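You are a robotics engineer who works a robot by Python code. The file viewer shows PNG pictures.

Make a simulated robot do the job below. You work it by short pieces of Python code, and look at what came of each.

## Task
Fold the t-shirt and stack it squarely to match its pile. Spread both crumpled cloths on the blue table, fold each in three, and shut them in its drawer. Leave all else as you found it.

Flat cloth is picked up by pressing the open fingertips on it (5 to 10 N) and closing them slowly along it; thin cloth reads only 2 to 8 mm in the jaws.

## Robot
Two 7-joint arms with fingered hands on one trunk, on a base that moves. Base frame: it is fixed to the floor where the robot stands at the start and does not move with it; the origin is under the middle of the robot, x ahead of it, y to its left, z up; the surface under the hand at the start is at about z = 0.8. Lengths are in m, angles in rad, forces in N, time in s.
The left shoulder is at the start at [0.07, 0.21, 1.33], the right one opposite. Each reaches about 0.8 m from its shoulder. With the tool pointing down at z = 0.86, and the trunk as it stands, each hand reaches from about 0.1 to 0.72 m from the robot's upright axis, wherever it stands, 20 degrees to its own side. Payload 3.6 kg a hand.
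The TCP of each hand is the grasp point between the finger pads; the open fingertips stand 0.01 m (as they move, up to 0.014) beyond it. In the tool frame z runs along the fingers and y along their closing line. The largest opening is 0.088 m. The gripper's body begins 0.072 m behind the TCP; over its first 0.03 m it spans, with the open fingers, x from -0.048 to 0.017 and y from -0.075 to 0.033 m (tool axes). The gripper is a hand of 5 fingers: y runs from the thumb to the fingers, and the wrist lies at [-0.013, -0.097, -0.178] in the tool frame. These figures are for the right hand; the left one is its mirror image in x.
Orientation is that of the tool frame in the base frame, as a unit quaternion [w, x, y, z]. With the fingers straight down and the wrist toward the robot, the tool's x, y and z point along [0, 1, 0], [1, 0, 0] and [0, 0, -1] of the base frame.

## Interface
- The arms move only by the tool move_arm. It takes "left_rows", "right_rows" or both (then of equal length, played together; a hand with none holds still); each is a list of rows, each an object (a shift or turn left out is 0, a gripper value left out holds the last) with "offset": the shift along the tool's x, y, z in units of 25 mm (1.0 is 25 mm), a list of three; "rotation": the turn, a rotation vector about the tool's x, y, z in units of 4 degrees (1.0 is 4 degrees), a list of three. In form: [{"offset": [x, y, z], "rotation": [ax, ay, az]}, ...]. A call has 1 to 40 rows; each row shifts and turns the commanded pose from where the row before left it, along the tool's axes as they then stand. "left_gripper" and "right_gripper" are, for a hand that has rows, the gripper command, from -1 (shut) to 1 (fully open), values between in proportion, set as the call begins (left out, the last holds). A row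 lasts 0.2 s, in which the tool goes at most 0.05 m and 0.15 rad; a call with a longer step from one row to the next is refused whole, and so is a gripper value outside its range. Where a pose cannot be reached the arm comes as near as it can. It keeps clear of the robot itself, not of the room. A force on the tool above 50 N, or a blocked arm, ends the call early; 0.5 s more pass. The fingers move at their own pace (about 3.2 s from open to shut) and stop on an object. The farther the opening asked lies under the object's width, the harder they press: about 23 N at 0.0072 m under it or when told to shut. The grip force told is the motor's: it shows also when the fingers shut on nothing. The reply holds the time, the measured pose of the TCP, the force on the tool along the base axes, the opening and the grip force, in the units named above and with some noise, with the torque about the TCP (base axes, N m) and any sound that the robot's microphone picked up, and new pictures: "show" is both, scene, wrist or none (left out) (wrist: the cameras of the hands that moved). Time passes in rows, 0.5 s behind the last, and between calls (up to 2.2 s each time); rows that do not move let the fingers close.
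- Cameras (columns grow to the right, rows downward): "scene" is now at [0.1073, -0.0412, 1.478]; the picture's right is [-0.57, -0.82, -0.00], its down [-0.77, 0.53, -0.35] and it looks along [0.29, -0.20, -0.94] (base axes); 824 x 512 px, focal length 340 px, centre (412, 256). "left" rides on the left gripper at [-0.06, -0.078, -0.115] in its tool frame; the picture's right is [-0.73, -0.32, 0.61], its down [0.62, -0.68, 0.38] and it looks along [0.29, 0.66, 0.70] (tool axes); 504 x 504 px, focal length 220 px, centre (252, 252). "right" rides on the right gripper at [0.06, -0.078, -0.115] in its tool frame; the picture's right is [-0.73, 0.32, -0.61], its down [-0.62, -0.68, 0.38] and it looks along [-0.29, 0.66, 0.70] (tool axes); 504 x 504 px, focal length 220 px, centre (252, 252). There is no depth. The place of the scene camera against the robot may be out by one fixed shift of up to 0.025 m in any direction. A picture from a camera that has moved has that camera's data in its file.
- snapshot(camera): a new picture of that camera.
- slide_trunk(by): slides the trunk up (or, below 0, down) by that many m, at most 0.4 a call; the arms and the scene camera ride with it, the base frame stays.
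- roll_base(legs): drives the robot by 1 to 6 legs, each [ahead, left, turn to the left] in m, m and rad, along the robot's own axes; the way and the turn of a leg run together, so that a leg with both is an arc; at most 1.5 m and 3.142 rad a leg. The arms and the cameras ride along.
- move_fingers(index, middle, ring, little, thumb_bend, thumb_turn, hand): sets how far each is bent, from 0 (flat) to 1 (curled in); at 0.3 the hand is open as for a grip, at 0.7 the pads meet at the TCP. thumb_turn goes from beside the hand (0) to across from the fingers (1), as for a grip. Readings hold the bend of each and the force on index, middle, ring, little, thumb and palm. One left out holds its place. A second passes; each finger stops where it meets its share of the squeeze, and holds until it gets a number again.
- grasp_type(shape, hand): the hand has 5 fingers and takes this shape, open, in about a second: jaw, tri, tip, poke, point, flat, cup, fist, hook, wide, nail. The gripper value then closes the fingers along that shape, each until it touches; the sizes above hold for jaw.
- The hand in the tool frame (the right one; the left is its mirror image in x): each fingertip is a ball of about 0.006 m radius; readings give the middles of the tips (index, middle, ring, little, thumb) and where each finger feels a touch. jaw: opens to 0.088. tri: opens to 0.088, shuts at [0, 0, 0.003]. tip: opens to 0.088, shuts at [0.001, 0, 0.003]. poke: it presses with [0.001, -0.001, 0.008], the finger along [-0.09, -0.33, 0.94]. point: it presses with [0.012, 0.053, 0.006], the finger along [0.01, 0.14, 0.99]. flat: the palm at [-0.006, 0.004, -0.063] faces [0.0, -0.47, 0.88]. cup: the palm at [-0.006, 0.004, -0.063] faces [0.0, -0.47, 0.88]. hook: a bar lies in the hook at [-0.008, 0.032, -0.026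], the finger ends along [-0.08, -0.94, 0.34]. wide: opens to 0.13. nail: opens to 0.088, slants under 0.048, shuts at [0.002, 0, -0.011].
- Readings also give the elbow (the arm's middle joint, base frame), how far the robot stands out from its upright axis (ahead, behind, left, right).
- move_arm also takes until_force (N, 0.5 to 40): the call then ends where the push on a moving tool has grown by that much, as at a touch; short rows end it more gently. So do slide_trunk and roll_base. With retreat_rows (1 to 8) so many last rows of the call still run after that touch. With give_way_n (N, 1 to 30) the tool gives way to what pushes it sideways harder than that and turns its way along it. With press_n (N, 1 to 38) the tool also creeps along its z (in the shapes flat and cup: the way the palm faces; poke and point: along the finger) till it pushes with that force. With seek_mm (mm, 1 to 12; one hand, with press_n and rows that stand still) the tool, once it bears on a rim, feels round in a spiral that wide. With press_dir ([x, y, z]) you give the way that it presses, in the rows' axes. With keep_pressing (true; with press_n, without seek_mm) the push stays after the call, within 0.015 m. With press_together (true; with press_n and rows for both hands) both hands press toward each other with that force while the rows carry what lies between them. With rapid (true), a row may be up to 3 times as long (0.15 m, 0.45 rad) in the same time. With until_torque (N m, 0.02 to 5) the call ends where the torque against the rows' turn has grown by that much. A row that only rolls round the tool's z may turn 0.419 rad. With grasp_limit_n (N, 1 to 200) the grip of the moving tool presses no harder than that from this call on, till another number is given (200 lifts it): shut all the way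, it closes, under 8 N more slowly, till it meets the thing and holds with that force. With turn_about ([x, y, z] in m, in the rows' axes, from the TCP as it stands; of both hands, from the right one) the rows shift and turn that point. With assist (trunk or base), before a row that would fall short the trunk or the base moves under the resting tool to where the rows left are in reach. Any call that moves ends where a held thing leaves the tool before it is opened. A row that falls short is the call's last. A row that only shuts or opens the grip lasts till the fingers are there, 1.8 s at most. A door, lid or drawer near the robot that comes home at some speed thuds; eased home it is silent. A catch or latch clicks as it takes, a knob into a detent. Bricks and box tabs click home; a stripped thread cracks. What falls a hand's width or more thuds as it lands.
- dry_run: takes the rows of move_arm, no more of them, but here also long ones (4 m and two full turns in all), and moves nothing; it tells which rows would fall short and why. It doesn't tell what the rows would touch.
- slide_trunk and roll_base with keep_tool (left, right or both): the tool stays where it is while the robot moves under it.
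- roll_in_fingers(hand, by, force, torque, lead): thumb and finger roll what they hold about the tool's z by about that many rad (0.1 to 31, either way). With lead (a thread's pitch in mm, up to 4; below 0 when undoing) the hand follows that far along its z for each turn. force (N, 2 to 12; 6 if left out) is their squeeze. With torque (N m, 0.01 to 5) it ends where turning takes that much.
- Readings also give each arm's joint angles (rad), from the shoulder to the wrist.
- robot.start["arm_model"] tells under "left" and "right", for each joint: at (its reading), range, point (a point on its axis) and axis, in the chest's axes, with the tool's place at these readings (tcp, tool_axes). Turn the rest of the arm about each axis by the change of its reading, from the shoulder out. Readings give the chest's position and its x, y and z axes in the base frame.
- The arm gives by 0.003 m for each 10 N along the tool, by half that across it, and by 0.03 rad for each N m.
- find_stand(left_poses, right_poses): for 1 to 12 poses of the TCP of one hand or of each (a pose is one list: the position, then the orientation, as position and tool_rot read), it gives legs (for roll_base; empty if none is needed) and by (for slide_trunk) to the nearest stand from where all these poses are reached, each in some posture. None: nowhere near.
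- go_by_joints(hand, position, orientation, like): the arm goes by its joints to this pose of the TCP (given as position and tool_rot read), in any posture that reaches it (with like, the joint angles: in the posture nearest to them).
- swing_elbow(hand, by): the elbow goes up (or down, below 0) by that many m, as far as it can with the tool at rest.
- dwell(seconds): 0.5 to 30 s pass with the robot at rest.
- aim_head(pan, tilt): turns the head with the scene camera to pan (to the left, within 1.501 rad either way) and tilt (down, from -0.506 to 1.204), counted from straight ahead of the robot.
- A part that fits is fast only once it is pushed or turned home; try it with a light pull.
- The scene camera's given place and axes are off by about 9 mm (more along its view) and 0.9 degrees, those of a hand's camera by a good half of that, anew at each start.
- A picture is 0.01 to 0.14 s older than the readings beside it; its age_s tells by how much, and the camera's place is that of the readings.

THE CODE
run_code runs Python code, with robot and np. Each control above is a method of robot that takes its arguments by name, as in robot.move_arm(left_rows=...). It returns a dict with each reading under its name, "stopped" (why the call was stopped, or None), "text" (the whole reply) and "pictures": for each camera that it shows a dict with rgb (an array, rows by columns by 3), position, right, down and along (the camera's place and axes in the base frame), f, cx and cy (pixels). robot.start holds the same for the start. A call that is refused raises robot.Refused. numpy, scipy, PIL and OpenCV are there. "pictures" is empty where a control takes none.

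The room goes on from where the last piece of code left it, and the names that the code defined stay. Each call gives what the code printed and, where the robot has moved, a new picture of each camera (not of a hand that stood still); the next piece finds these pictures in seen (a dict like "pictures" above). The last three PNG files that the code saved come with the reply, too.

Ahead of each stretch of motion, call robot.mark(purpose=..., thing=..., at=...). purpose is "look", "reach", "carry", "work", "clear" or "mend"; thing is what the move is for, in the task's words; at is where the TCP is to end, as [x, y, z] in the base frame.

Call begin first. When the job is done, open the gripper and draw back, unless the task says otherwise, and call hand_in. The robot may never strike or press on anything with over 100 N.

Request:
begin()

```text
The code runs in /workdir/runs/start0.
time: 0.0
left_position: [0.41, -0.0212, 0.9242]
left_tool_rot: [-0.001, 0.707, 0.707, 0.001]
left_force: [0.0, 0.0, 0.0]
left_torque: [0.0, 0.0, 0.0]
left_finger_gap: 0.0877
left_gripper_force: 0.1
left_shape: jaw
left_bend: [0.3, 0.3, 0.3, 0.3, 0.3, 0.97]
left_finger forces: [0.0, 0.1, 0.0, 0.1, 0.0, 0.0]
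left_fingertips: [[-0.0055, 0.0487, 0.0014], [0.0095, 0.0496, 0.0028], [0.0225, 0.05, 0.0004], [0.036, 0.048, -0.016], [-0.0003, -0.0493, 0.0012]]
left_joint angles: [-0.017, -0.093, -0.672, 1.894, -0.464, -1.405, 0.602]
left_elbow: [0.087, 0.164, 1.025]
right_position: [0.3264, -0.4668, 0.9163]
right_tool_rot: [0.0, 0.707, 0.707, 0.0]
right_force: [0.0, 0.0, 0.0]
right_torque: [0.0, 0.0, 0.0]
right_finger_gap: 0.0877
right_gripper_force: 0.0
right_shape: jaw
right_bend: [0.3, 0.3, 0.3, 0.3, 0.3, 0.97]
right_finger forces: [0.1, 0.1, 0.1, 0.0, 0.0, 0.1]
right_fingertips: [[0.0054, 0.0487, 0.0024], [-0.0089, 0.0498, 0.0037], [-0.0231, 0.0499, -0.0003], [-0.0358, 0.0478, -0.0159], [-0.0007, -0.0496, 0.0004]]
right_joint angles: [-0.813, 0.86, 0.464, 1.927, 0.958, -0.688, -0.016]
right_elbow: [-0.05, -0.451, 1.18]
trunk travel left (down, up): [-0.865, 0.075]
robot x, y, heading: [-0.0003, 0.0026, 0.006]
stands out: [0.47, 0.27, 0.27, 0.54]
chest position: [0.0011, -0.0023, 1.3294]
chest axes: [[1.0, 0.0, -0.0008], [0.0, 1.0, 0.0018], [0.0008, -0.0018, 1.0]]
head pan, tilt: [-0.602, 1.213]
at 0 s; pictures: scene, right, left
```

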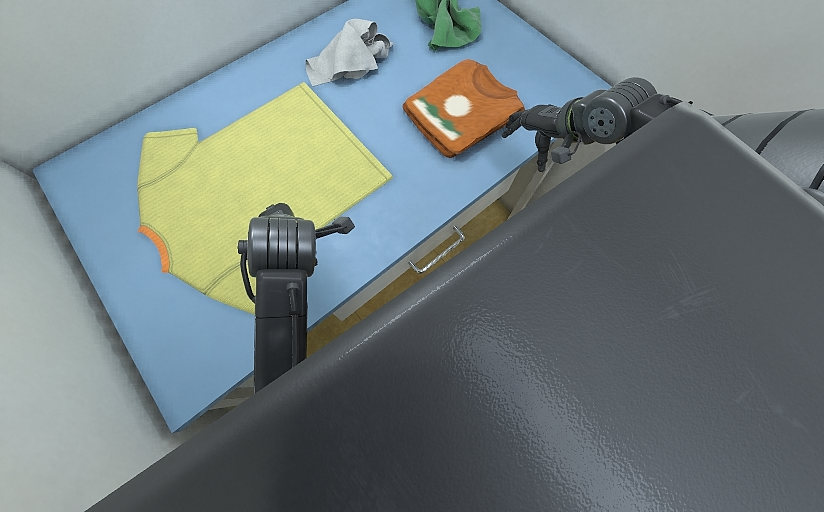

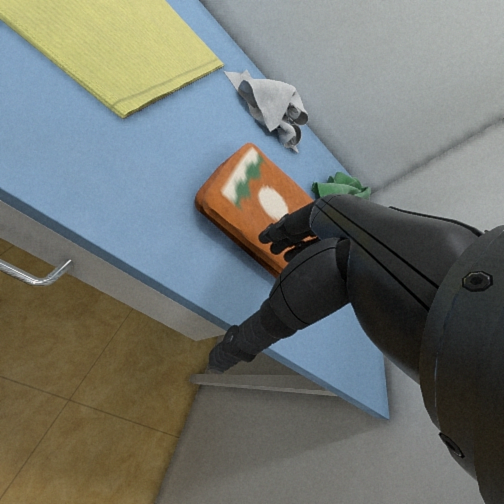

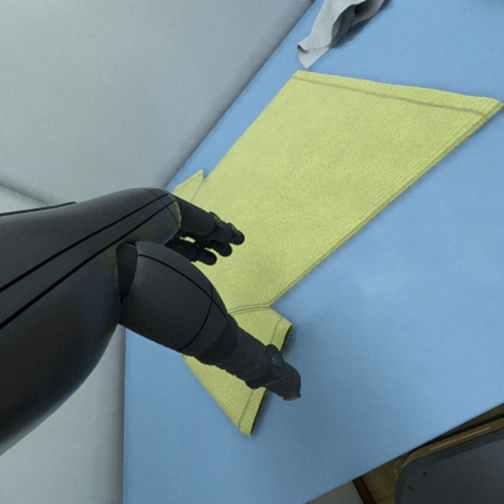

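```python
import numpy as np, cv2, json
from PIL import Image
st=robot.start
print(st.keys())
for k,v in st['pictures'].items():
    print(k,{a:(b if a!='rgb' else b.shape) for a,b in v.items()})
print(json.dumps(st['arm_model'],default=lambda x: np.array(x).tolist()))
def px2w(p,u,v,z=0.8):
    d=np.array(p['along'])+np.array(p['right'])*(u-p['cx'])/p['f']+np.array(p['down'])*(v-p['cy'])/p['f']
    o=np.array(p['position']); t=(z-o[2])/d[2]
    return o+t*d
def w2px(p,P):
    P=np.array(P,float)-np.array(p['position'])
    zc=P@np.array(p['along'])
    return np.stack([p['cx']+p['f']*(P@np.array(p['right']))/zc, p['cy']+p['f']*(P@np.array(p['down']))/zc],-1), zc
def ortho(p,name,xr=(0.1,1.0),yr=(-0.9,0.7),z=0.8,res=0.00125,grid=0.1,pts=None):
    xs=np.arange(xr[1],xr[0],-res); ys=np.arange(yr[1],yr[0],-res)
    X,Y=np.meshgrid(xs,ys,indexing='ij')
    uv,zc=w2px(p,np.stack([X,Y,np.full_like(X,z)],-1))
    uv[zc<0.01]=-100
    im=cv2.remap(np.ascontiguousarray(p['rgb']),uv[...,0].astype(np.float32),uv[...,1].astype(np.float32),cv2.INTER_CUBIC)
    raw=im.copy()
    if grid:
        ov=im.copy()
        for x in np.arange(np.ceil(xr[0]/grid)*grid,xr[1],grid):
            r=int(round((xr[1]-x)/res)); cv2.line(ov,(0,r),(im.shape[1],r),(255,0,0),1)
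        for y in np.arange(np.ceil(yr[0]/grid)*grid,yr[1],grid):
            c=int(round((yr[1]-y)/res)); cv2.line(ov,(c,0),(c,im.shape[0]),(255,0,0),1)
        im=cv2.addWeighted(im,0.72,ov,0.28,0)
        for x in np.arange(np.ceil(xr[0]/grid)*grid,xr[1],grid):
            r=int(round((xr[1]-x)/res)); cv2.putText(im,'%.2f'%x,(2,r-2),cv2.FONT_HERSHEY_SIMPLEX,0.4,(255,0,0),1)
        for y in np.arange(np.ceil(yr[0]/grid)*grid,yr[1],grid):
            c=int(round((yr[1]-y)/res)); cv2.putText(im,'%.2f'%y,(c+2,12),cv2.FONT_HERSHEY_SIMPLEX,0.4,(255,0,0),1)
    if pts is not None:
        for q in pts:
            cv2.circle(im,(int(round((yr[1]-q[1])/res)),int(round((xr[1]-q[0])/res))),3,(255,0,255),-1)
    if name: Image.fromarray(im).save(name)
    return raw
def big(p,name,s=2,box=None):
    im=Image.fromarray(p['rgb'])
    if box: im=im.crop(box)
    im.resize((int(im.width*s),int(im.height*s)),Image.BICUBIC).save(name)
P0=st['pictures']
ortho(P0['scene'],'o.png')
big(P0['scene'],'b.png',3,(300,0,640,280))
big(P0['right'],'c.png',3,(150,30,420,300))
```

```text
dict_keys(['stopped', 'text', 'time', 'left_position', 'left_tool_rot', 'left_force', 'left_torque', 'left_finger_gap', 'left_gripper_force', 'left_shape', 'left_bend', 'left_finger forces', 'left_fingertips', 'left_joint angles', 'left_elbow', 'right_position', 'right_tool_rot', 'right_force', 'right_torque', 'right_finger_gap', 'right_gripper_force', 'right_shape', 'right_bend', 'right_finger forces', 'right_fingertips', 'right_joint angles', 'right_elbow', 'trunk travel left (down, up)', 'robot x, y, heading', 'stands out', 'chest position', 'chest axes', 'head pan, tilt', 'pictures', 'arm_model'])
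scene {'position': array([ 0.1073, -0.0412,  1.478 ]), 'right': array([-0.5664, -0.8241, -0.001 ]), 'down': array([-0.7725,  0.5313, -0.3479]), 'along': array([ 0.2872, -0.1963, -0.9375]), 'f': 339.7, 'cx': 412.0, 'cy': 256.0, 'age_s': 0.11, 'rgb': (512, 824, 3)}
right {'position': array([ 0.2498, -0.4069,  1.0316]), 'right': array([ 0.3251, -0.726 ,  0.606 ]), 'down': array([-0.6801, -0.6247, -0.3836]), 'along': array([ 0.6571, -0.2874, -0.6969]), 'f': 219.7, 'cx': 252.0, 'cy': 252.0, 'age_s': 0.124, 'rgb': (504, 504, 3)}
left {'position': array([ 0.3319, -0.0805,  1.0397]), 'right': array([-0.3222, -0.725 , -0.6087]), 'down': array([-0.6829,  0.6233, -0.381 ]), 'along': array([ 0.6556,  0.293 , -0.6959]), 'f': 219.7, 'cx': 252.0, 'cy': 252.0, 'age_s': 0.122, 'rgb': (504, 504, 3)}
{"left": {"at": [-0.01745, -0.09268, -0.67178, 1.89368, -0.46356, -1.40482, 0.60196], "range": [[-1.15192, 2.96706], [-0.40143, 2.56563], [-2.56563, 2.56563], [0.03491, 2.51327], [-2.86234, 2.86234], [-1.41372, 1.41372], [-3.00197, 3.00197]], "point": [[0.0689, 0.1447, -0.0001], [0.0689, 0.2126, -0.0002], [0.0674, 0.2039, -0.0918], [0.0866, 0.1656, -0.3042], [0.1632, 0.1053, -0.2978], [0.3113, -0.0051, -0.2266], [0.3445, -0.0052, -0.2705]], "axis": [[0.0, -1.0, 0.0018], [0.9999, 0.0, -0.0166], [0.0165, 0.0944, 0.9954], [-0.6211, -0.7792, 0.0842], [-0.7483, 0.5577, -0.3592], [-0.4514, -0.8249, -0.3403], [-0.6031, 0.0009, 0.7977]], "slides": [false, false, false, false, false, false, false], "tcp": [0.4085, -0.0179, -0.4043], "tool_axes": [[-0.0003, 1.0, -0.0014], [1.0, 0.0003, 0.0016], [0.0016, -0.0014, -1.0]]}, "right": {"at": [-0.8135, 0.86027, 0.46408, 1.92702, 0.95853, -0.68766, -0.01518], "range": [[-1.15192, 2.96706], [-0.40143, 2.56563], [-2.56563, 2.56563], [0.03491, 2.51327], [-2.86234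, 2.86234], [-1.41372, 1.41372], [-3.00197, 3.00197]], "point": [[0.0689, -0.14, 0.0004], [0.0689, -0.208, 0.0006], [0.0253, -0.2778, -0.0406], [-0.0513, -0.4493, -0.1487], [0.0351, -0.4738, -0.1869], [0.2277, -0.4757, -0.2331], [0.2609, -0.4759, -0.277]], "axis": [[0.0, -1.0, 0.0018], [-0.6876, 0.0013, 0.7261], [-0.4736, -0.7589, -0.4471], [0.1845, -0.5818, 0.7921], [0.9723, -0.0096, -0.2335], [-0.0114, -0.9999, -0.0062], [0.6032, -0.0019, -0.7976]], "slides": [false, false, false, false, false, false, false], "tcp": [0.3249, -0.4636, -0.4108], "tool_axes": [[-0.0007, 1.0, -0.0029], [1.0, 0.0007, 0.0017], [0.0017, -0.0029, -1.0]]}}
at 0 s; pictures: o.png, b.png, c.png
```

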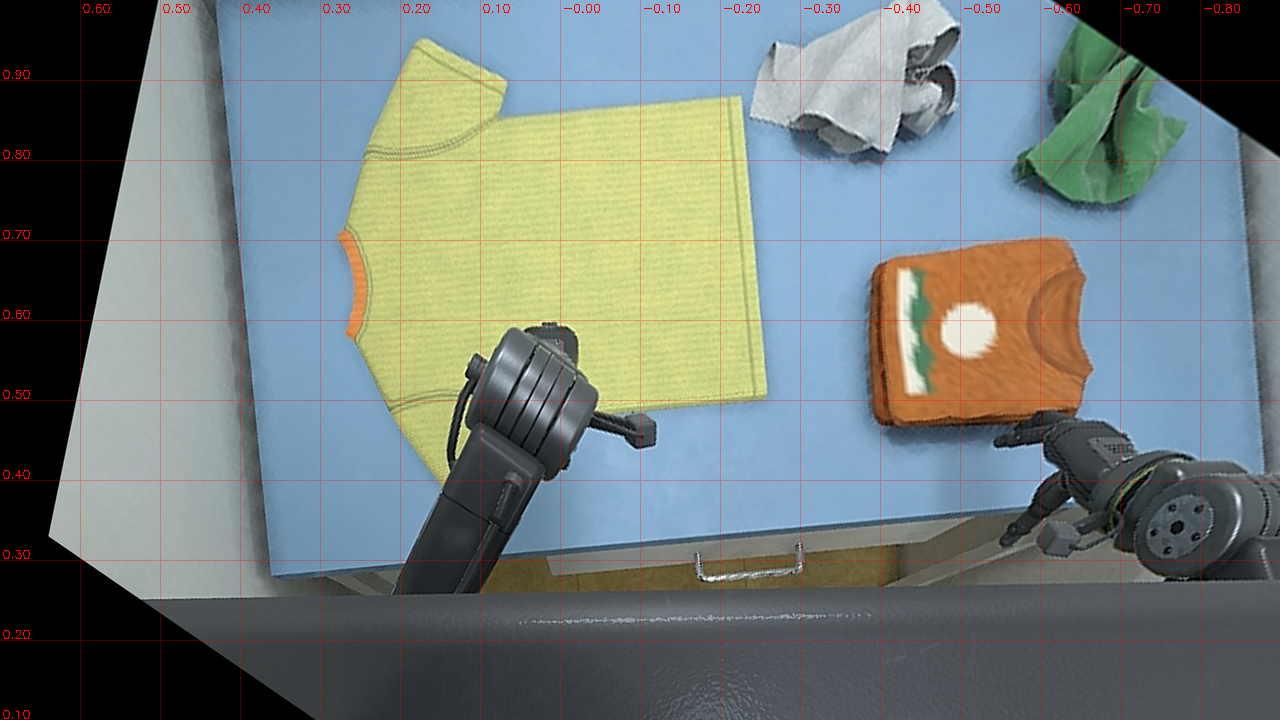

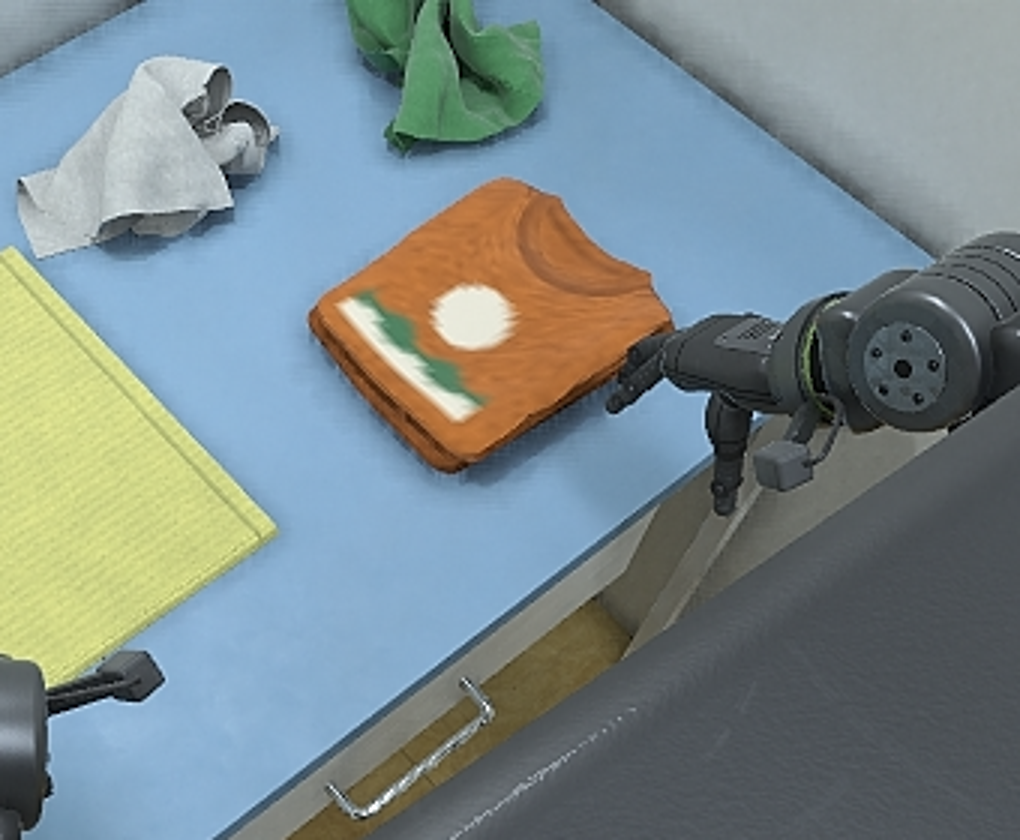

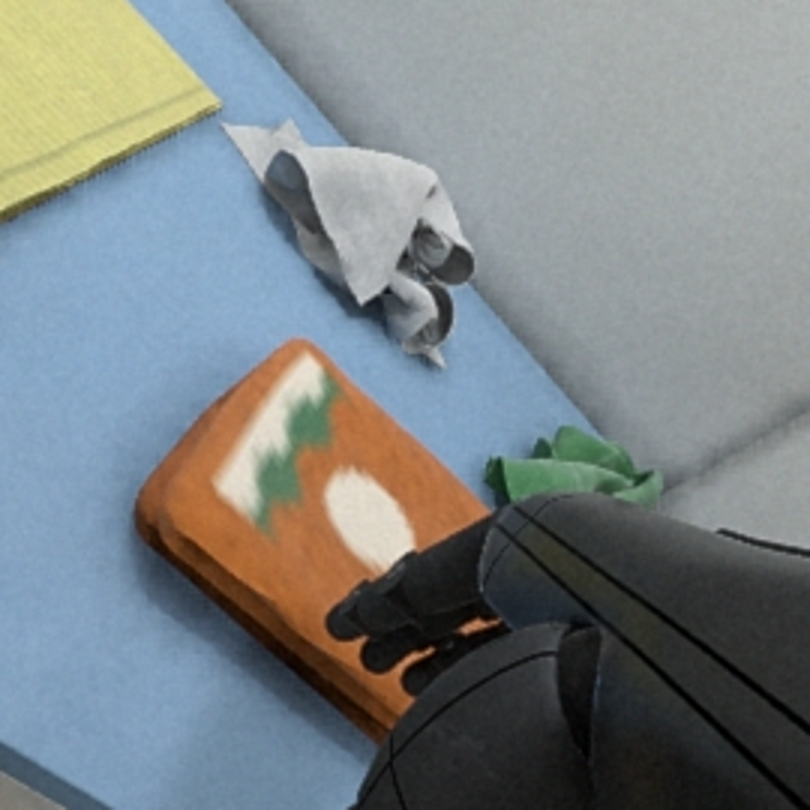

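```python
robot.mark(purpose="look", thing="blue table with t-shirt, pile and cloths", at=[0.41,-0.02,0.92])
r=robot.aim_head(pan=-0.25,tilt=0.85)
print(r['text'])
S1=r['pictures']['scene']
print({a:b for a,b in S1.items() if a!='rgb'})
ortho(S1,'o.png',xr=(0.2,1.2),yr=(-1.0,0.6))
big(S1,'b.png',2)
```

```text
time: 1.2
left_position: [0.4104, -0.0211, 0.9241]
left_tool_rot: [-0.001, 0.707, 0.707, 0.001]
left_force: [-0.2, 0.4, -0.2]
left_torque: [-0.05, -0.04, -0.01]
left_finger_gap: 0.0877
left_gripper_force: 0.2
left_shape: jaw
left_bend: [0.3, 0.3, 0.3, 0.3, 0.3, 0.97]
left_finger forces: [0.1, 0.0, 0.0, 0.0, 0.1, 0.0]
left_fingertips: [[-0.0055, 0.0487, 0.0014], [0.0095, 0.0496, 0.0028], [0.0225, 0.05, 0.0004], [0.036, 0.048, -0.016], [-0.0003, -0.0493, 0.0012]]
left_joint angles: [-0.016, -0.093, -0.672, 1.892, -0.463, -1.405, 0.6]
left_elbow: [0.088, 0.164, 1.025]
right_position: [0.3263, -0.4673, 0.9164]
right_tool_rot: [-0.001, 0.707, 0.707, 0.001]
right_force: [0.2, -0.1, 0.2]
right_torque: [0.0, 0.03, 0.0]
right_finger_gap: 0.0877
right_gripper_force: 0.0
right_shape: jaw
right_bend: [0.3, 0.3, 0.3, 0.3, 0.3, 0.97]
right_finger forces: [0.0, 0.1, 0.0, 0.0, 0.0, 0.1]
right_fingertips: [[0.0054, 0.0487, 0.0024], [-0.0089, 0.0498, 0.0037], [-0.0231, 0.0499, -0.0003], [-0.0358, 0.0478, -0.0159], [-0.0007, -0.0496, 0.0004]]
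right_joint angles: [-0.815, 0.862, 0.464, 1.925, 0.963, -0.688, -0.017]
right_elbow: [-0.05, -0.452, 1.18]
trunk travel left (down, up): [-0.865, 0.075]
robot x, y, heading: [-0.0003, 0.0026, 0.006]
stands out: [0.47, 0.27, 0.27, 0.54]
chest position: [0.0011, -0.0024, 1.3294]
chest axes: [[1.0, 0.0, -0.0008], [0.0, 1.0, 0.0018], [0.0008, -0.0018, 1.0]]
head pan, tilt: [-0.251, 0.852]
{'position': array([ 0.1509, -0.0283,  1.5093]), 'right': array([-0.2481, -0.9687, -0.0015]), 'down': array([-0.73  ,  0.188 , -0.6571]), 'along': array([ 0.6369, -0.1619, -0.7538]), 'f': 339.7, 'cx': 412.0, 'cy': 256.0, 'age_s': 0.116}
at 1 s; pictures: scene, o.png, b.png
```

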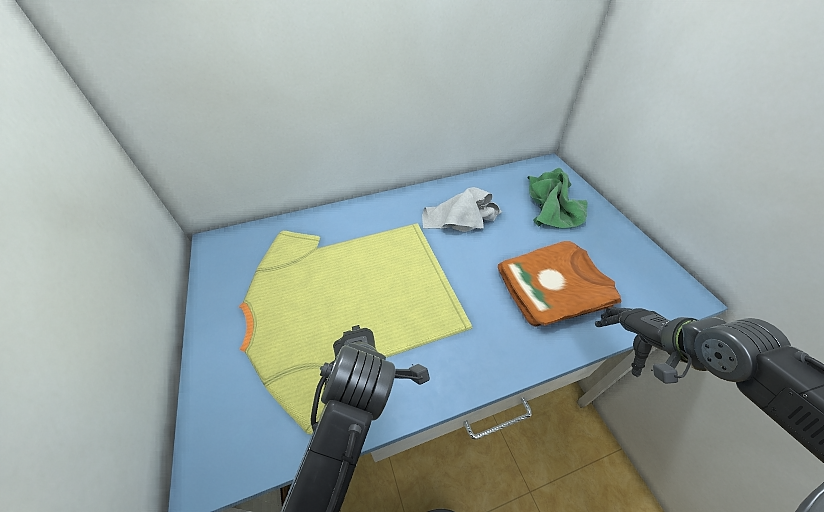

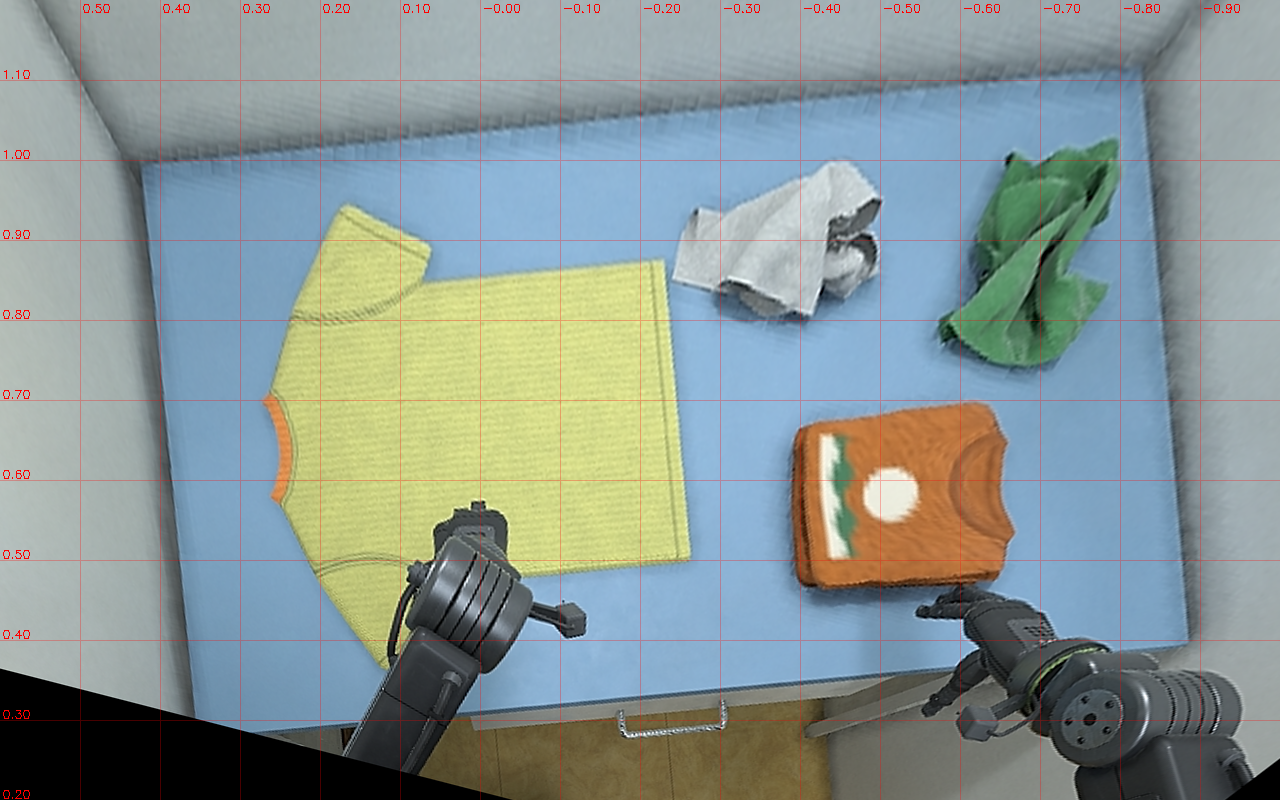

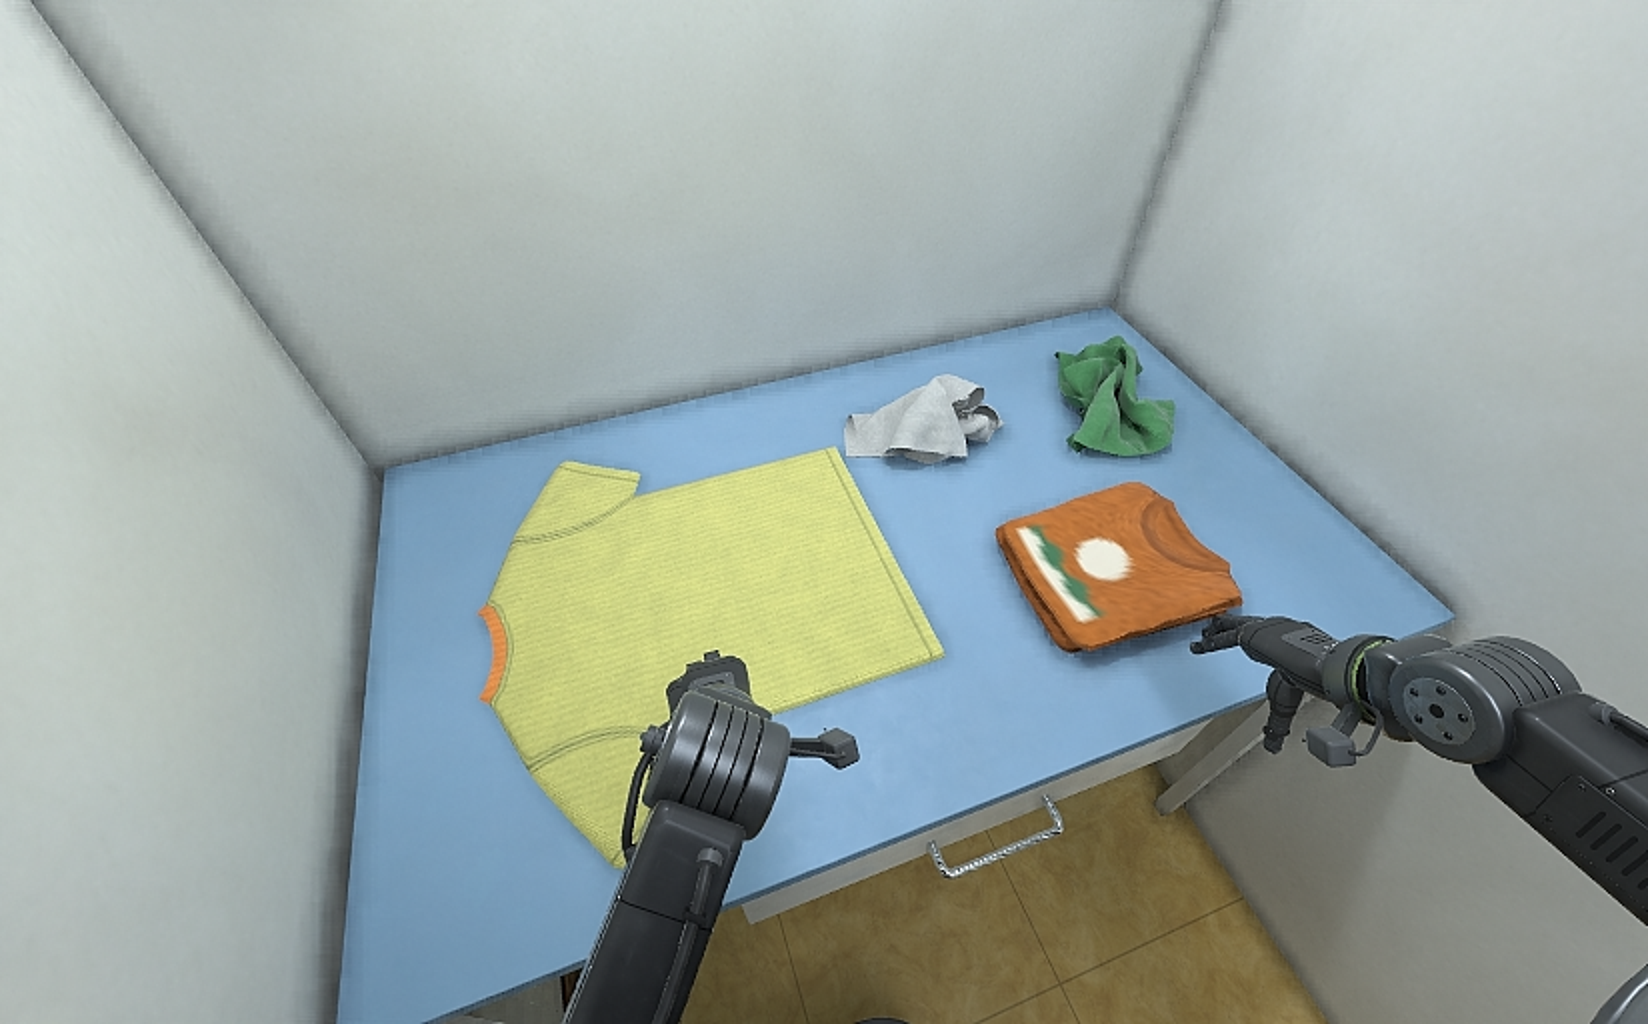

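```python
from scipy.spatial.transform import Rotation as Rot, Slerp
from scipy.optimize import least_squares
def tri(obs):
    A=np.zeros((3,3));b=np.zeros(3)
    for p,u,v in obs:
        d=np.array(p['along'])+np.array(p['right'])*(u-p['cx'])/p['f']+np.array(p['down'])*(v-p['cy'])/p['f']; d/=np.linalg.norm(d)
        M=np.eye(3)-np.outer(d,d);A+=M;b+=M@np.array(p['position'])
    X=np.linalg.solve(A,b)
    return X.round(4),[ (w2px(p,X)[0]-[u,v]).round(1) for p,u,v in obs]
print('hem near',tri([(P0['scene'],392,178),(S1,472,327.5),(P0['right'],124,118),(P0['left'],503,104)]))
print('hem far',tri([(P0['scene'],304,82),(S1,418,223.5),(P0['right'],224,65),(P0['left'],296,71)]))
print('near right table corner',tri([(S1,727,308),(P0['right'],389,418)]))
print('handle L bend',tri([(P0['scene'],420,272),(S1,474,438)]))
print('handle R bend',tri([(P0['scene'],464,238),(S1,530.5,415),(P0['right'],45,283)]))
print('handle R root',tri([(P0['scene'],455,227),(S1,523,399),(P0['right'],69,262)]))
print('sun',tri([(P0['scene'],457.5,105.5),(S1,552,280),(P0['right'],273,203)]))
for nm,p,u,v in [('near sleeve tip',P0['left'],249,436),('near sleeve low',P0['left'],292,323),('near armpit',P0['left'],271,306),('hem near L',P0['left'],503,104),('hem far L',P0['left'],296,71),('hem near R',P0['right'],124,118),('hem far R',P0['right'],224,65),('hem near S',S1,472,327.5),('hem far S',S1,418,223.5)]:
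    print(nm,px2w(p,u,v).round(3))
d=robot.dry_run(right_rows=[{'offset':[0.25/0.025,0.55/0.025,0.11/0.025]}])
print(d)
print(robot.find_stand(left_poses=[[0.92,0.14,0.8,0,0.707,0.707,0],[0.38,0.09,0.8,0,0.707,0.707,0]],right_poses=[[0.86,-0.2,0.8,0,0.707,0.707,0],[0.51,-0.24,0.8,0,0.707,0.707,0]]))
big(P0['left'],'b.png',3,(204,204,504,504))
ortho(P0['left'],'o.png',xr=(0.2,1.1),yr=(-0.5,0.5),res=0.001)
```

```text
hem near (array([ 0.4902, -0.2614,  0.8112]), [array([ 4.8, -0.9]), array([2.1, 1.3]), array([-3.1, -4.3]), array([-21.4,   7.9])])
hem far (array([ 0.8655, -0.2337,  0.8056]), [array([ 4.4, -0.1]), array([ 1.6, -0.1]), array([ 1.2, -1.8]), array([-5.7,  6.9])])
near right table corner (array([ 0.3987, -0.9116,  0.7775]), [array([1.9, 1.4]), array([-0.6, -3.1])])
handle L bend (array([ 0.2846, -0.1854,  0.7683]), [array([ 0.7, -0.8]), array([-1. ,  0.6])])
handle R bend (array([ 0.3081, -0.3336,  0.7168]), [array([ 0.5, -0.7]), array([-1.2, -0.5]), array([-1.9,  1.8])])
handle R root (array([ 0.3418, -0.3326,  0.7185]), [array([ 0.9, -0.1]), array([-0.9,  0.1]), array([ 0.4, -0.5])])
sun (array([ 0.5622, -0.4899,  0.829 ]), [array([0.8, 1. ]), array([-1.6, -0. ]), array([ 2.2, -0.2])])
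near sleeve tip [0.353 0.116 0.8  ]
near sleeve low [0.429 0.013 0.8  ]
near armpit [0.463 0.029 0.8  ]
hem near L [ 0.49  -0.282  0.8  ]
hem far L [ 0.881 -0.254  0.8  ]
hem near R [ 0.5  -0.26  0.8 ]
hem far R [ 0.868 -0.233  0.8  ]
hem near S [ 0.5   -0.262  0.8  ]
hem far S [ 0.872 -0.231  0.8  ]
{'stopped': None, 'text': 'right hand would fall short: row 1 (row 1: the arm is stretched; short by 0.225 m and 0.0 rad; no clear posture reaches the last pose from here; it does with the base 0.2 m ahead and 0.0 to the left and the trunk moved by -0.15; with assist the robot looks for a place from which the rows are in reach)\nright fingertips at the last pose, as now bent (base frame): [[0.925, -0.21, 0.806], [0.926, -0.224, 0.805], [0.926, -0.238, 0.808], [0.924, -0.251, 0.824], [0.826, -0.216, 0.807]]', 'right hand would fall short': 'row 1 (row 1: the arm is stretched; short by 0.225 m and 0.0 rad; no clear posture reaches the last pose from here; it does with the base 0.2 m ahead and 0.0 to the left and the trunk moved by -0.15; with assist the robot looks for a place from which the rows are in reach)', 'right fingertips at the last pose, as now bent (base frame)': [[0.925, -0.21, 0.806], [0.926, -0.224, 0.805], [0.926, -0.238, 0.808], [0.924, -0.251, 0.824], [0.826, -0.216, 0.807]], 'pictures': {}}
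{'stopped': None, 'text': 'legs: [[0.3, -0.075, 0.0]]\nby: -0.1', 'legs': [[0.3, -0.075, 0.0]], 'by': -0.1, 'pictures': {}}
at 1 s; pictures: scene, b.png, o.png
```

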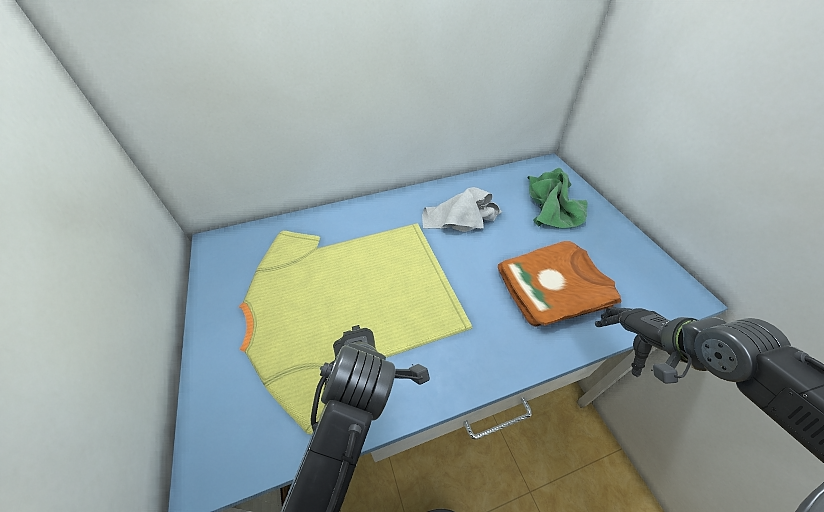

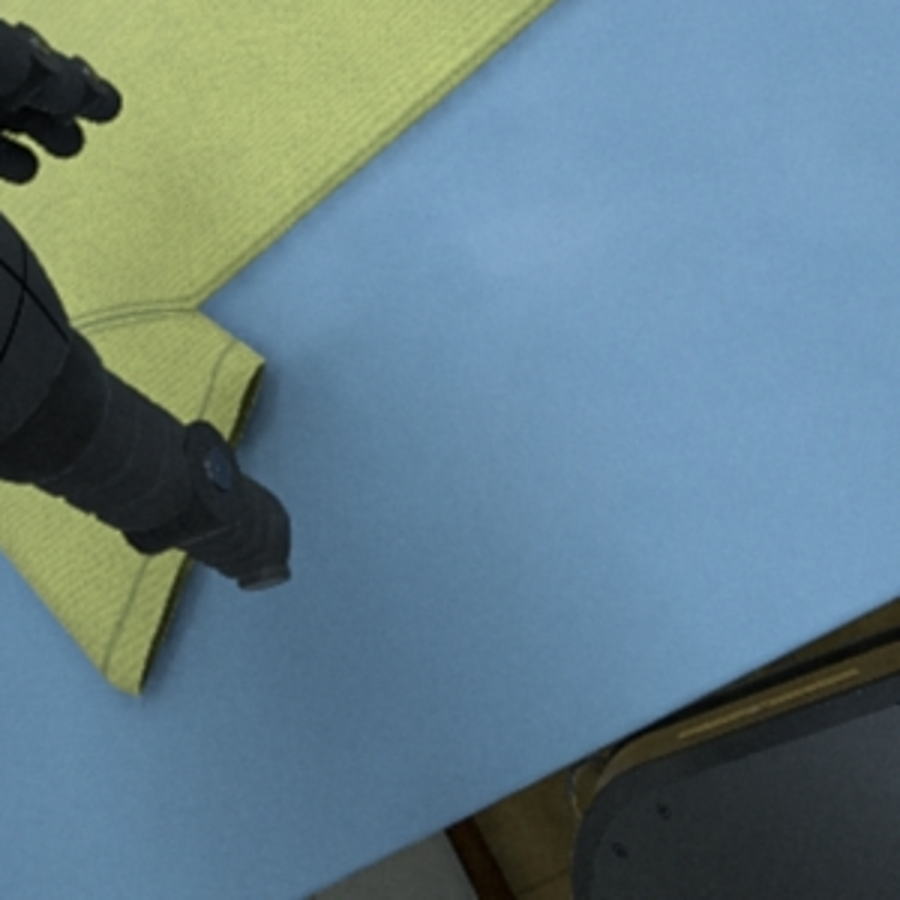

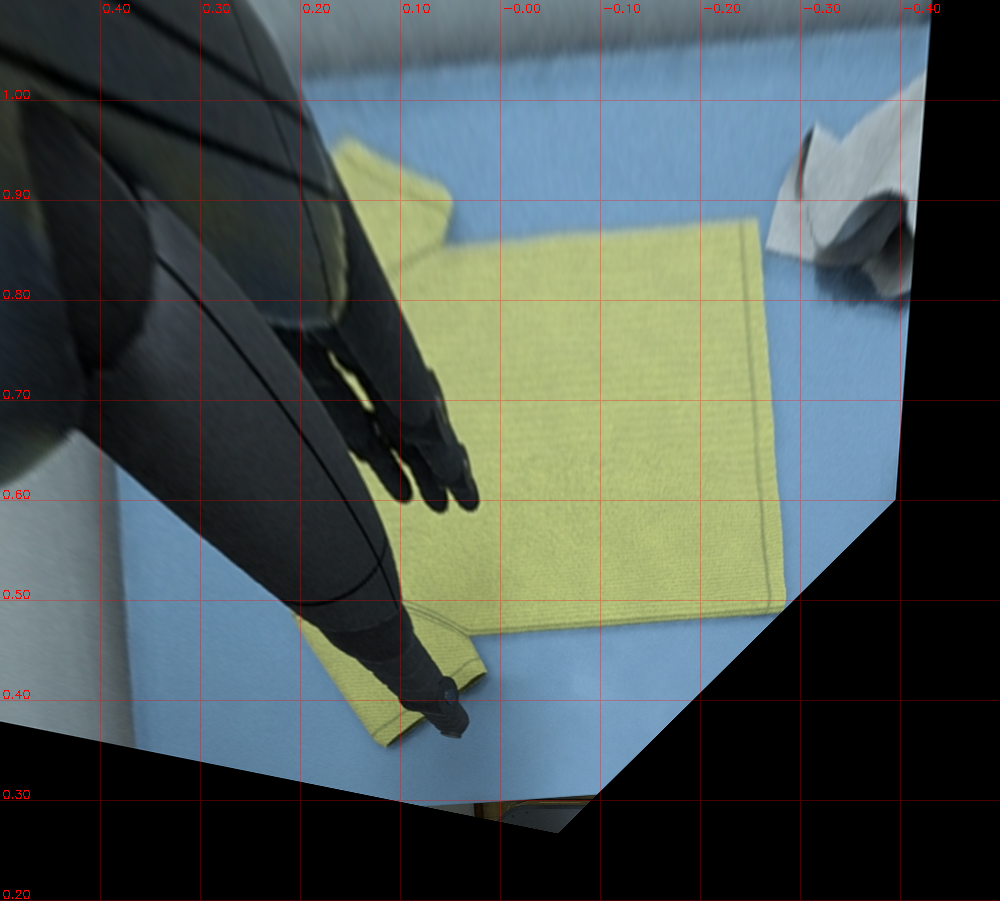

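```python
LAST=dict(r)
def q2R(q): return Rot.from_quat([q[1],q[2],q[3],q[0]])
def R2q(R):
    q=R.as_quat(); return [float(q[3]),float(q[0]),float(q[1]),float(q[2])]
RD=Rot.from_matrix(np.array([[0,1,0],[1,0,0],[0,0,-1]]).T)
def pose(h,rd=None):
    rd=rd or LAST
    return np.array(rd[h+'_position'],float), q2R(np.array(rd[h+'_tool_rot'])/np.linalg.norm(rd[h+'_tool_rot']))
def torows(p0,R0,ps):
    rows=[]
    for p,R in ps:
        off=R0.inv().apply(np.array(p)-p0)/0.025
        rv=(R0.inv()*R).as_rotvec()/np.radians(4)
        rows.append({'offset':[float(x) for x in off],'rotation':[float(x) for x in rv]})
        p0,R0=np.array(p),R
    return rows
def Rzy(z,y):
    z=np.array(z,float);z/=np.linalg.norm(z);y=np.array(y,float);y-=z*(y@z);y/=np.linalg.norm(y)
    return Rot.from_matrix(np.array([np.cross(y,z),y,z]).T)
AM=robot.start['arm_model']
def fk(h,q):
    m=AM[h];T=np.eye(4);pts=[];axs=[]
    for i in range(7):
        a=np.array(m['axis'][i],float);a/=np.linalg.norm(a);p=np.array(m['point'][i],float)
        pts.append(T[:3,:3]@p+T[:3,3]);axs.append(T[:3,:3]@a)
        Ri=Rot.from_rotvec(a*(q[i]-m['at'][i])).as_matrix();Ti=np.eye(4);Ti[:3,:3]=Ri;Ti[:3,3]=p-Ri@p
        T=T@Ti
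    return T[:3,:3]@np.array(m['tcp'])+T[:3,3],Rot.from_matrix(T[:3,:3]@np.array(m['tool_axes']).T),np.array(pts)
for h in ['left','right']:
    p,R,pts=fk(h,LAST[h+'_joint angles']);print(p+LAST['chest position'],R2q(R));
    print(np.linalg.norm(pts[3]-pts[1]),np.linalg.norm(pts[5]-pts[3]),np.linalg.norm(p-pts[5]))
p0,R0=pose('right')
for z in [1.15,1.0,0.9,0.8,0.74]:
    Rt=Rzy([0,0.5,-1],[0,1,0])
    ps=[([0.35,-0.2,max(z,0.9)],Rt),([0.33,0.0,z],Rt)]+[([x,0.0,z],Rt) for x in np.arange(0.3,-0.05,-0.02)]
    d=robot.dry_run(right_rows=torows(p0,R0,ps))
    print(z,d['text'][:700]);print()
```

```text
[ 0.40988547 -0.02045872  0.92500617] [0.0004026043809531695, 0.7077274322193987, 0.7064852805029405, 0.0005177127875061952]
0.3081205770199926 0.29266079192721073 0.20295064366181978
[ 0.32529738 -0.46622609  0.9180697 ] [-5.766598543301006e-05, 0.706824063485462, 0.7073888290932964, -0.0008856785811621962]
0.30816265238093044 0.29267957005820827 0.2029077384280659
1.15 right hand would fall short: row 2, 3, 4, 5, 6, 7, 8, 9, 10, 11, 12, 13, 14, 15, 16, 17, 18, 19, 20 (row 2: the arm would meet the other arm; short by 0.004 m and 0.0 rad; the last pose is in reach with the trunk moved by -0.35 m; with assist the robot looks for a place from which the rows are in reach)
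right fingertips at the last pose, as now bent (base frame): [[-0.046, 0.047, 1.169], [-0.032, 0.048, 1.168], [-0.018, 0.047, 1.171], [-0.005, 0.038, 1.185], [-0.041, -0.042, 1.126]]

1.0 right hand would fall short: row 2, 3, 4, 5, 6, 7, 8, 9, 10, 11, 12, 13, 14, 15, 16, 17, 18, 19, 20 (row 2: the arm would meet the other arm; short by 0.08 m and 0.0 rad; the last pose is in reach with the trunk moved by -0.65 m; with assist the robot looks for a place from which the rows are in reach)
right fingertips at the last pose, as now bent (base frame): [[-0.046, 0.046, 1.019], [-0.032, 0.048, 1.018], [-0.018, 0.046, 1.021], [-0.005, 0.037, 1.035], [-0.041, -0.043, 0.976]]

0.9 every row is in reach
right fingertips at the last pose, as now bent (base frame): [[-0.046, 0.046, 0.919], [-0.032, 0.047, 0.918], [-0.018, 0.046, 0.921], [-0.005, 0.037, 0.935], [-0.041, -0.043, 0.876]]

0.8 right hand would fall short: row 20 (row 20: the arm would meet the robot's body; short by 0.019 m and 0.0 rad; no clear posture reaches the last pose from here; it does with the base -0.071 m ahead and 0.071 to the left; it does with the tool turned by [-0.192, 0.157, 0.087] rad about the base axes; with assist the robot looks for a place from which the rows are in reach)
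right fingertips at the last pose, as now bent (base frame): [[-0.046, 0.046, 0.819], [-0.032, 0.047, 0.818], [-0.018, 0.046, 0.821], [-0.005, 0.037, 0.835], [-0.041, -0.043, 0.776]]

0.74 right hand would fall short: row 20 (row 20: the arm would meet the robot's body; short by 0.019 m and 0.0 rad; no clear posture reaches the last pose from here; it does with the base -0.071 m ahead and 0.071 to the left; it does with the tool turned by [0.0, 0.227, 0.122] rad about the base axes; with assist the robot looks for a place from which the rows are in reach)
right fingertips at the last pose, as now bent (base frame): [[-0.046, 0.045, 0.759], [-0.032, 0.047, 0.758], [-0.018, 0.045, 0.761], [-0.005, 0.037, 0.775], [-0.041, -0.044, 0.716]]
at 1 s; pictures: scene
```

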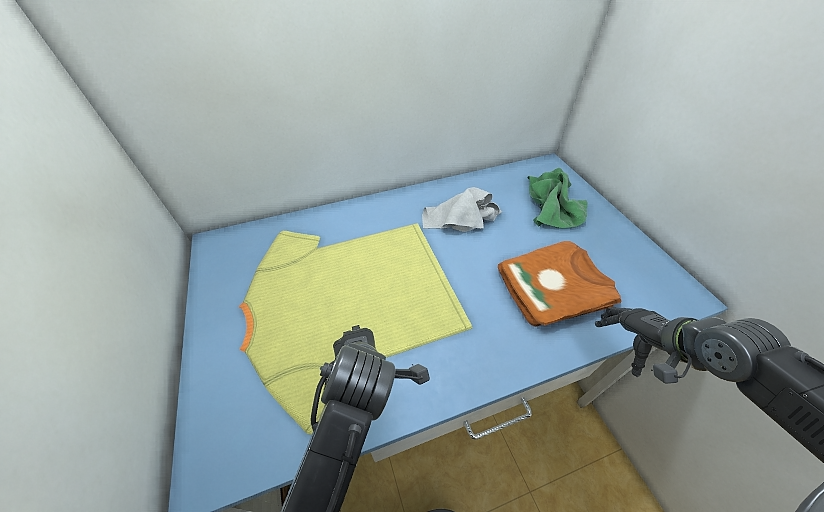

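```python
import re
def probe(h,ps):
    p0,R0=pose(h)
    d=robot.dry_run(**{h+'_rows':torows(p0,R0,ps)})
    t=d['text'].split('\n')[0]
    m=re.search(r'\(row (\d+): ([^;]*); short by ([\d.]+)',t)
    if m: 
        i=int(m.group(1))-1
        return np.round(ps[i][0],3),m.group(2),m.group(3)
    return t
Rt=Rzy([0,1,-0.55],[0,0.55,1])  # wrist->TCP line about level, pointing to +y
print(Rt.apply([-0.013,-0.097,-0.178]),Rt.apply([0.06,-0.078,-0.115]))
for x,y in [(0.1,0.0),(0.05,0.0),(0.0,0.0),(0.1,-0.08),(0.02,-0.08)]:
    ps=[([0.3,-0.25,0.9],Rzy([0,0.5,-1],[0,1,0])),([x,y-0.05,0.86],Rt),([x,y,0.86],Rt)]+[([x,y,z],Rt) for z in np.arange(0.88,1.3,0.02)]
    print(x,y,probe('right',ps))
Rt2=Rzy([0,0.5,-1],[0,1,0])
for z in [0.95,0.9,0.85,0.8,0.74,0.68]:
  for y in [0,-0.08]:
    ps=[([0.3,-0.25,0.9],Rt2),([0.2,y,z],Rt2)]+[([x,y,z],Rt2) for x in np.arange(0.18,-0.25,-0.02)]
    print(z,y,probe('right',ps))
```

```text
[ 0.013      -0.20271255  0.00078859] [-0.06       -0.13835449 -0.01292418]
0.1 0.0 (array([0.1, 0. , 1.1]), 'joint 4 at its end (1 is at the shoulder)', '0.008')
0.05 0.0 (array([0.05, 0.  , 1.1 ]), 'joint 4 at its end (1 is at the shoulder)', '0.011')
0.0 0.0 (array([0. , 0. , 1.1]), 'joint 4 at its end (1 is at the shoulder)', '0.004')
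0.1 -0.08 (array([ 0.1 , -0.08,  1.1 ]), "the arm would meet the robot's body", '0.004')
0.02 -0.08 (array([ 0.02, -0.08,  1.1 ]), "the arm would meet the robot's body", '0.003')
0.95 0 (array([-0.06,  0.  ,  0.95]), "the arm would meet the robot's body", '0.022')
0.95 -0.08 (array([-0.06, -0.08,  0.95]), "the arm would meet the robot's body", '0.02')
0.9 0 (array([-0.06,  0.  ,  0.9 ]), "the arm would meet the robot's body", '0.022')
0.9 -0.08 (array([-0.06, -0.08,  0.9 ]), "the arm would meet the robot's body", '0.02')
0.85 0 (array([-0.06,  0.  ,  0.85]), "the arm would meet the robot's body", '0.022')
0.85 -0.08 (array([-0.06, -0.08,  0.85]), "the arm would meet the robot's body", '0.02')
0.8 0 (array([-0.04,  0.  ,  0.8 ]), "the arm would meet the robot's body", '0.019')
0.8 -0.08 (array([-0.04, -0.08,  0.8 ]), "the arm would meet the robot's body", '0.004')
0.74 0 (array([-0.04,  0.  ,  0.74]), "the arm would meet the robot's body", '0.019')
0.74 -0.08 (array([-0.04, -0.08,  0.74]), "the arm would meet the robot's body", '0.004')
0.68 0 (array([-0.04,  0.  ,  0.68]), "the arm would meet the robot's body", '0.017')
0.68 -0.08 (array([-0.04, -0.08,  0.68]), "the arm would meet the robot's body", '0.004')
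at 1 s; pictures: scene
```

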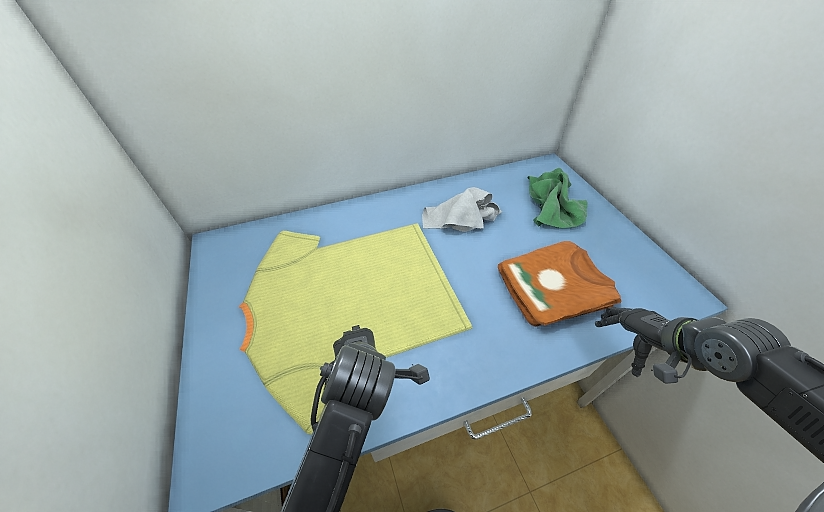

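```python
def tipsW(h,rd):
    p,R=pose(h,rd); return p+R.apply(np.array(rd[h+'_fingertips']))
def overlay(p,pts,name,box,s=4):
    im=np.array(Image.fromarray(p['rgb']).crop(box).resize(((box[2]-box[0])*s,(box[3]-box[1])*s),Image.BICUBIC))
    im=(255*(im/255.)**0.6).astype(np.uint8)
    uv,zc=w2px(p,pts)
    for (u,v),z in zip(uv,zc):
        cv2.circle(im,(int(round((u-box[0])*s)),int(round((v-box[1])*s))),max(2,int(0.006*p['f']/z*s)),(255,0,0),1)
    if name: Image.fromarray(im).save(name)
    return im
a=overlay(P0['left'],tipsW('left',st),None,(170,200,330,420))
b=overlay(P0['right'],tipsW('right',st),None,(180,190,340,410))
Image.fromarray(np.hstack([a,b])).save('a.png')
a=overlay(P0['scene'],tipsW('right',st),None,(480,90,580,190),7)
b=overlay(S1,tipsW('right',r),None,(580,290,680,390),7)
Image.fromarray(np.hstack([a,b])).save('b.png')
ortho(S1,'o.png',xr=(0.38,0.78),yr=(-0.72,-0.3),z=0.83,res=0.0005,grid=0.05)
```

```text
at 1 s; pictures: a.png, b.png, o.png
```

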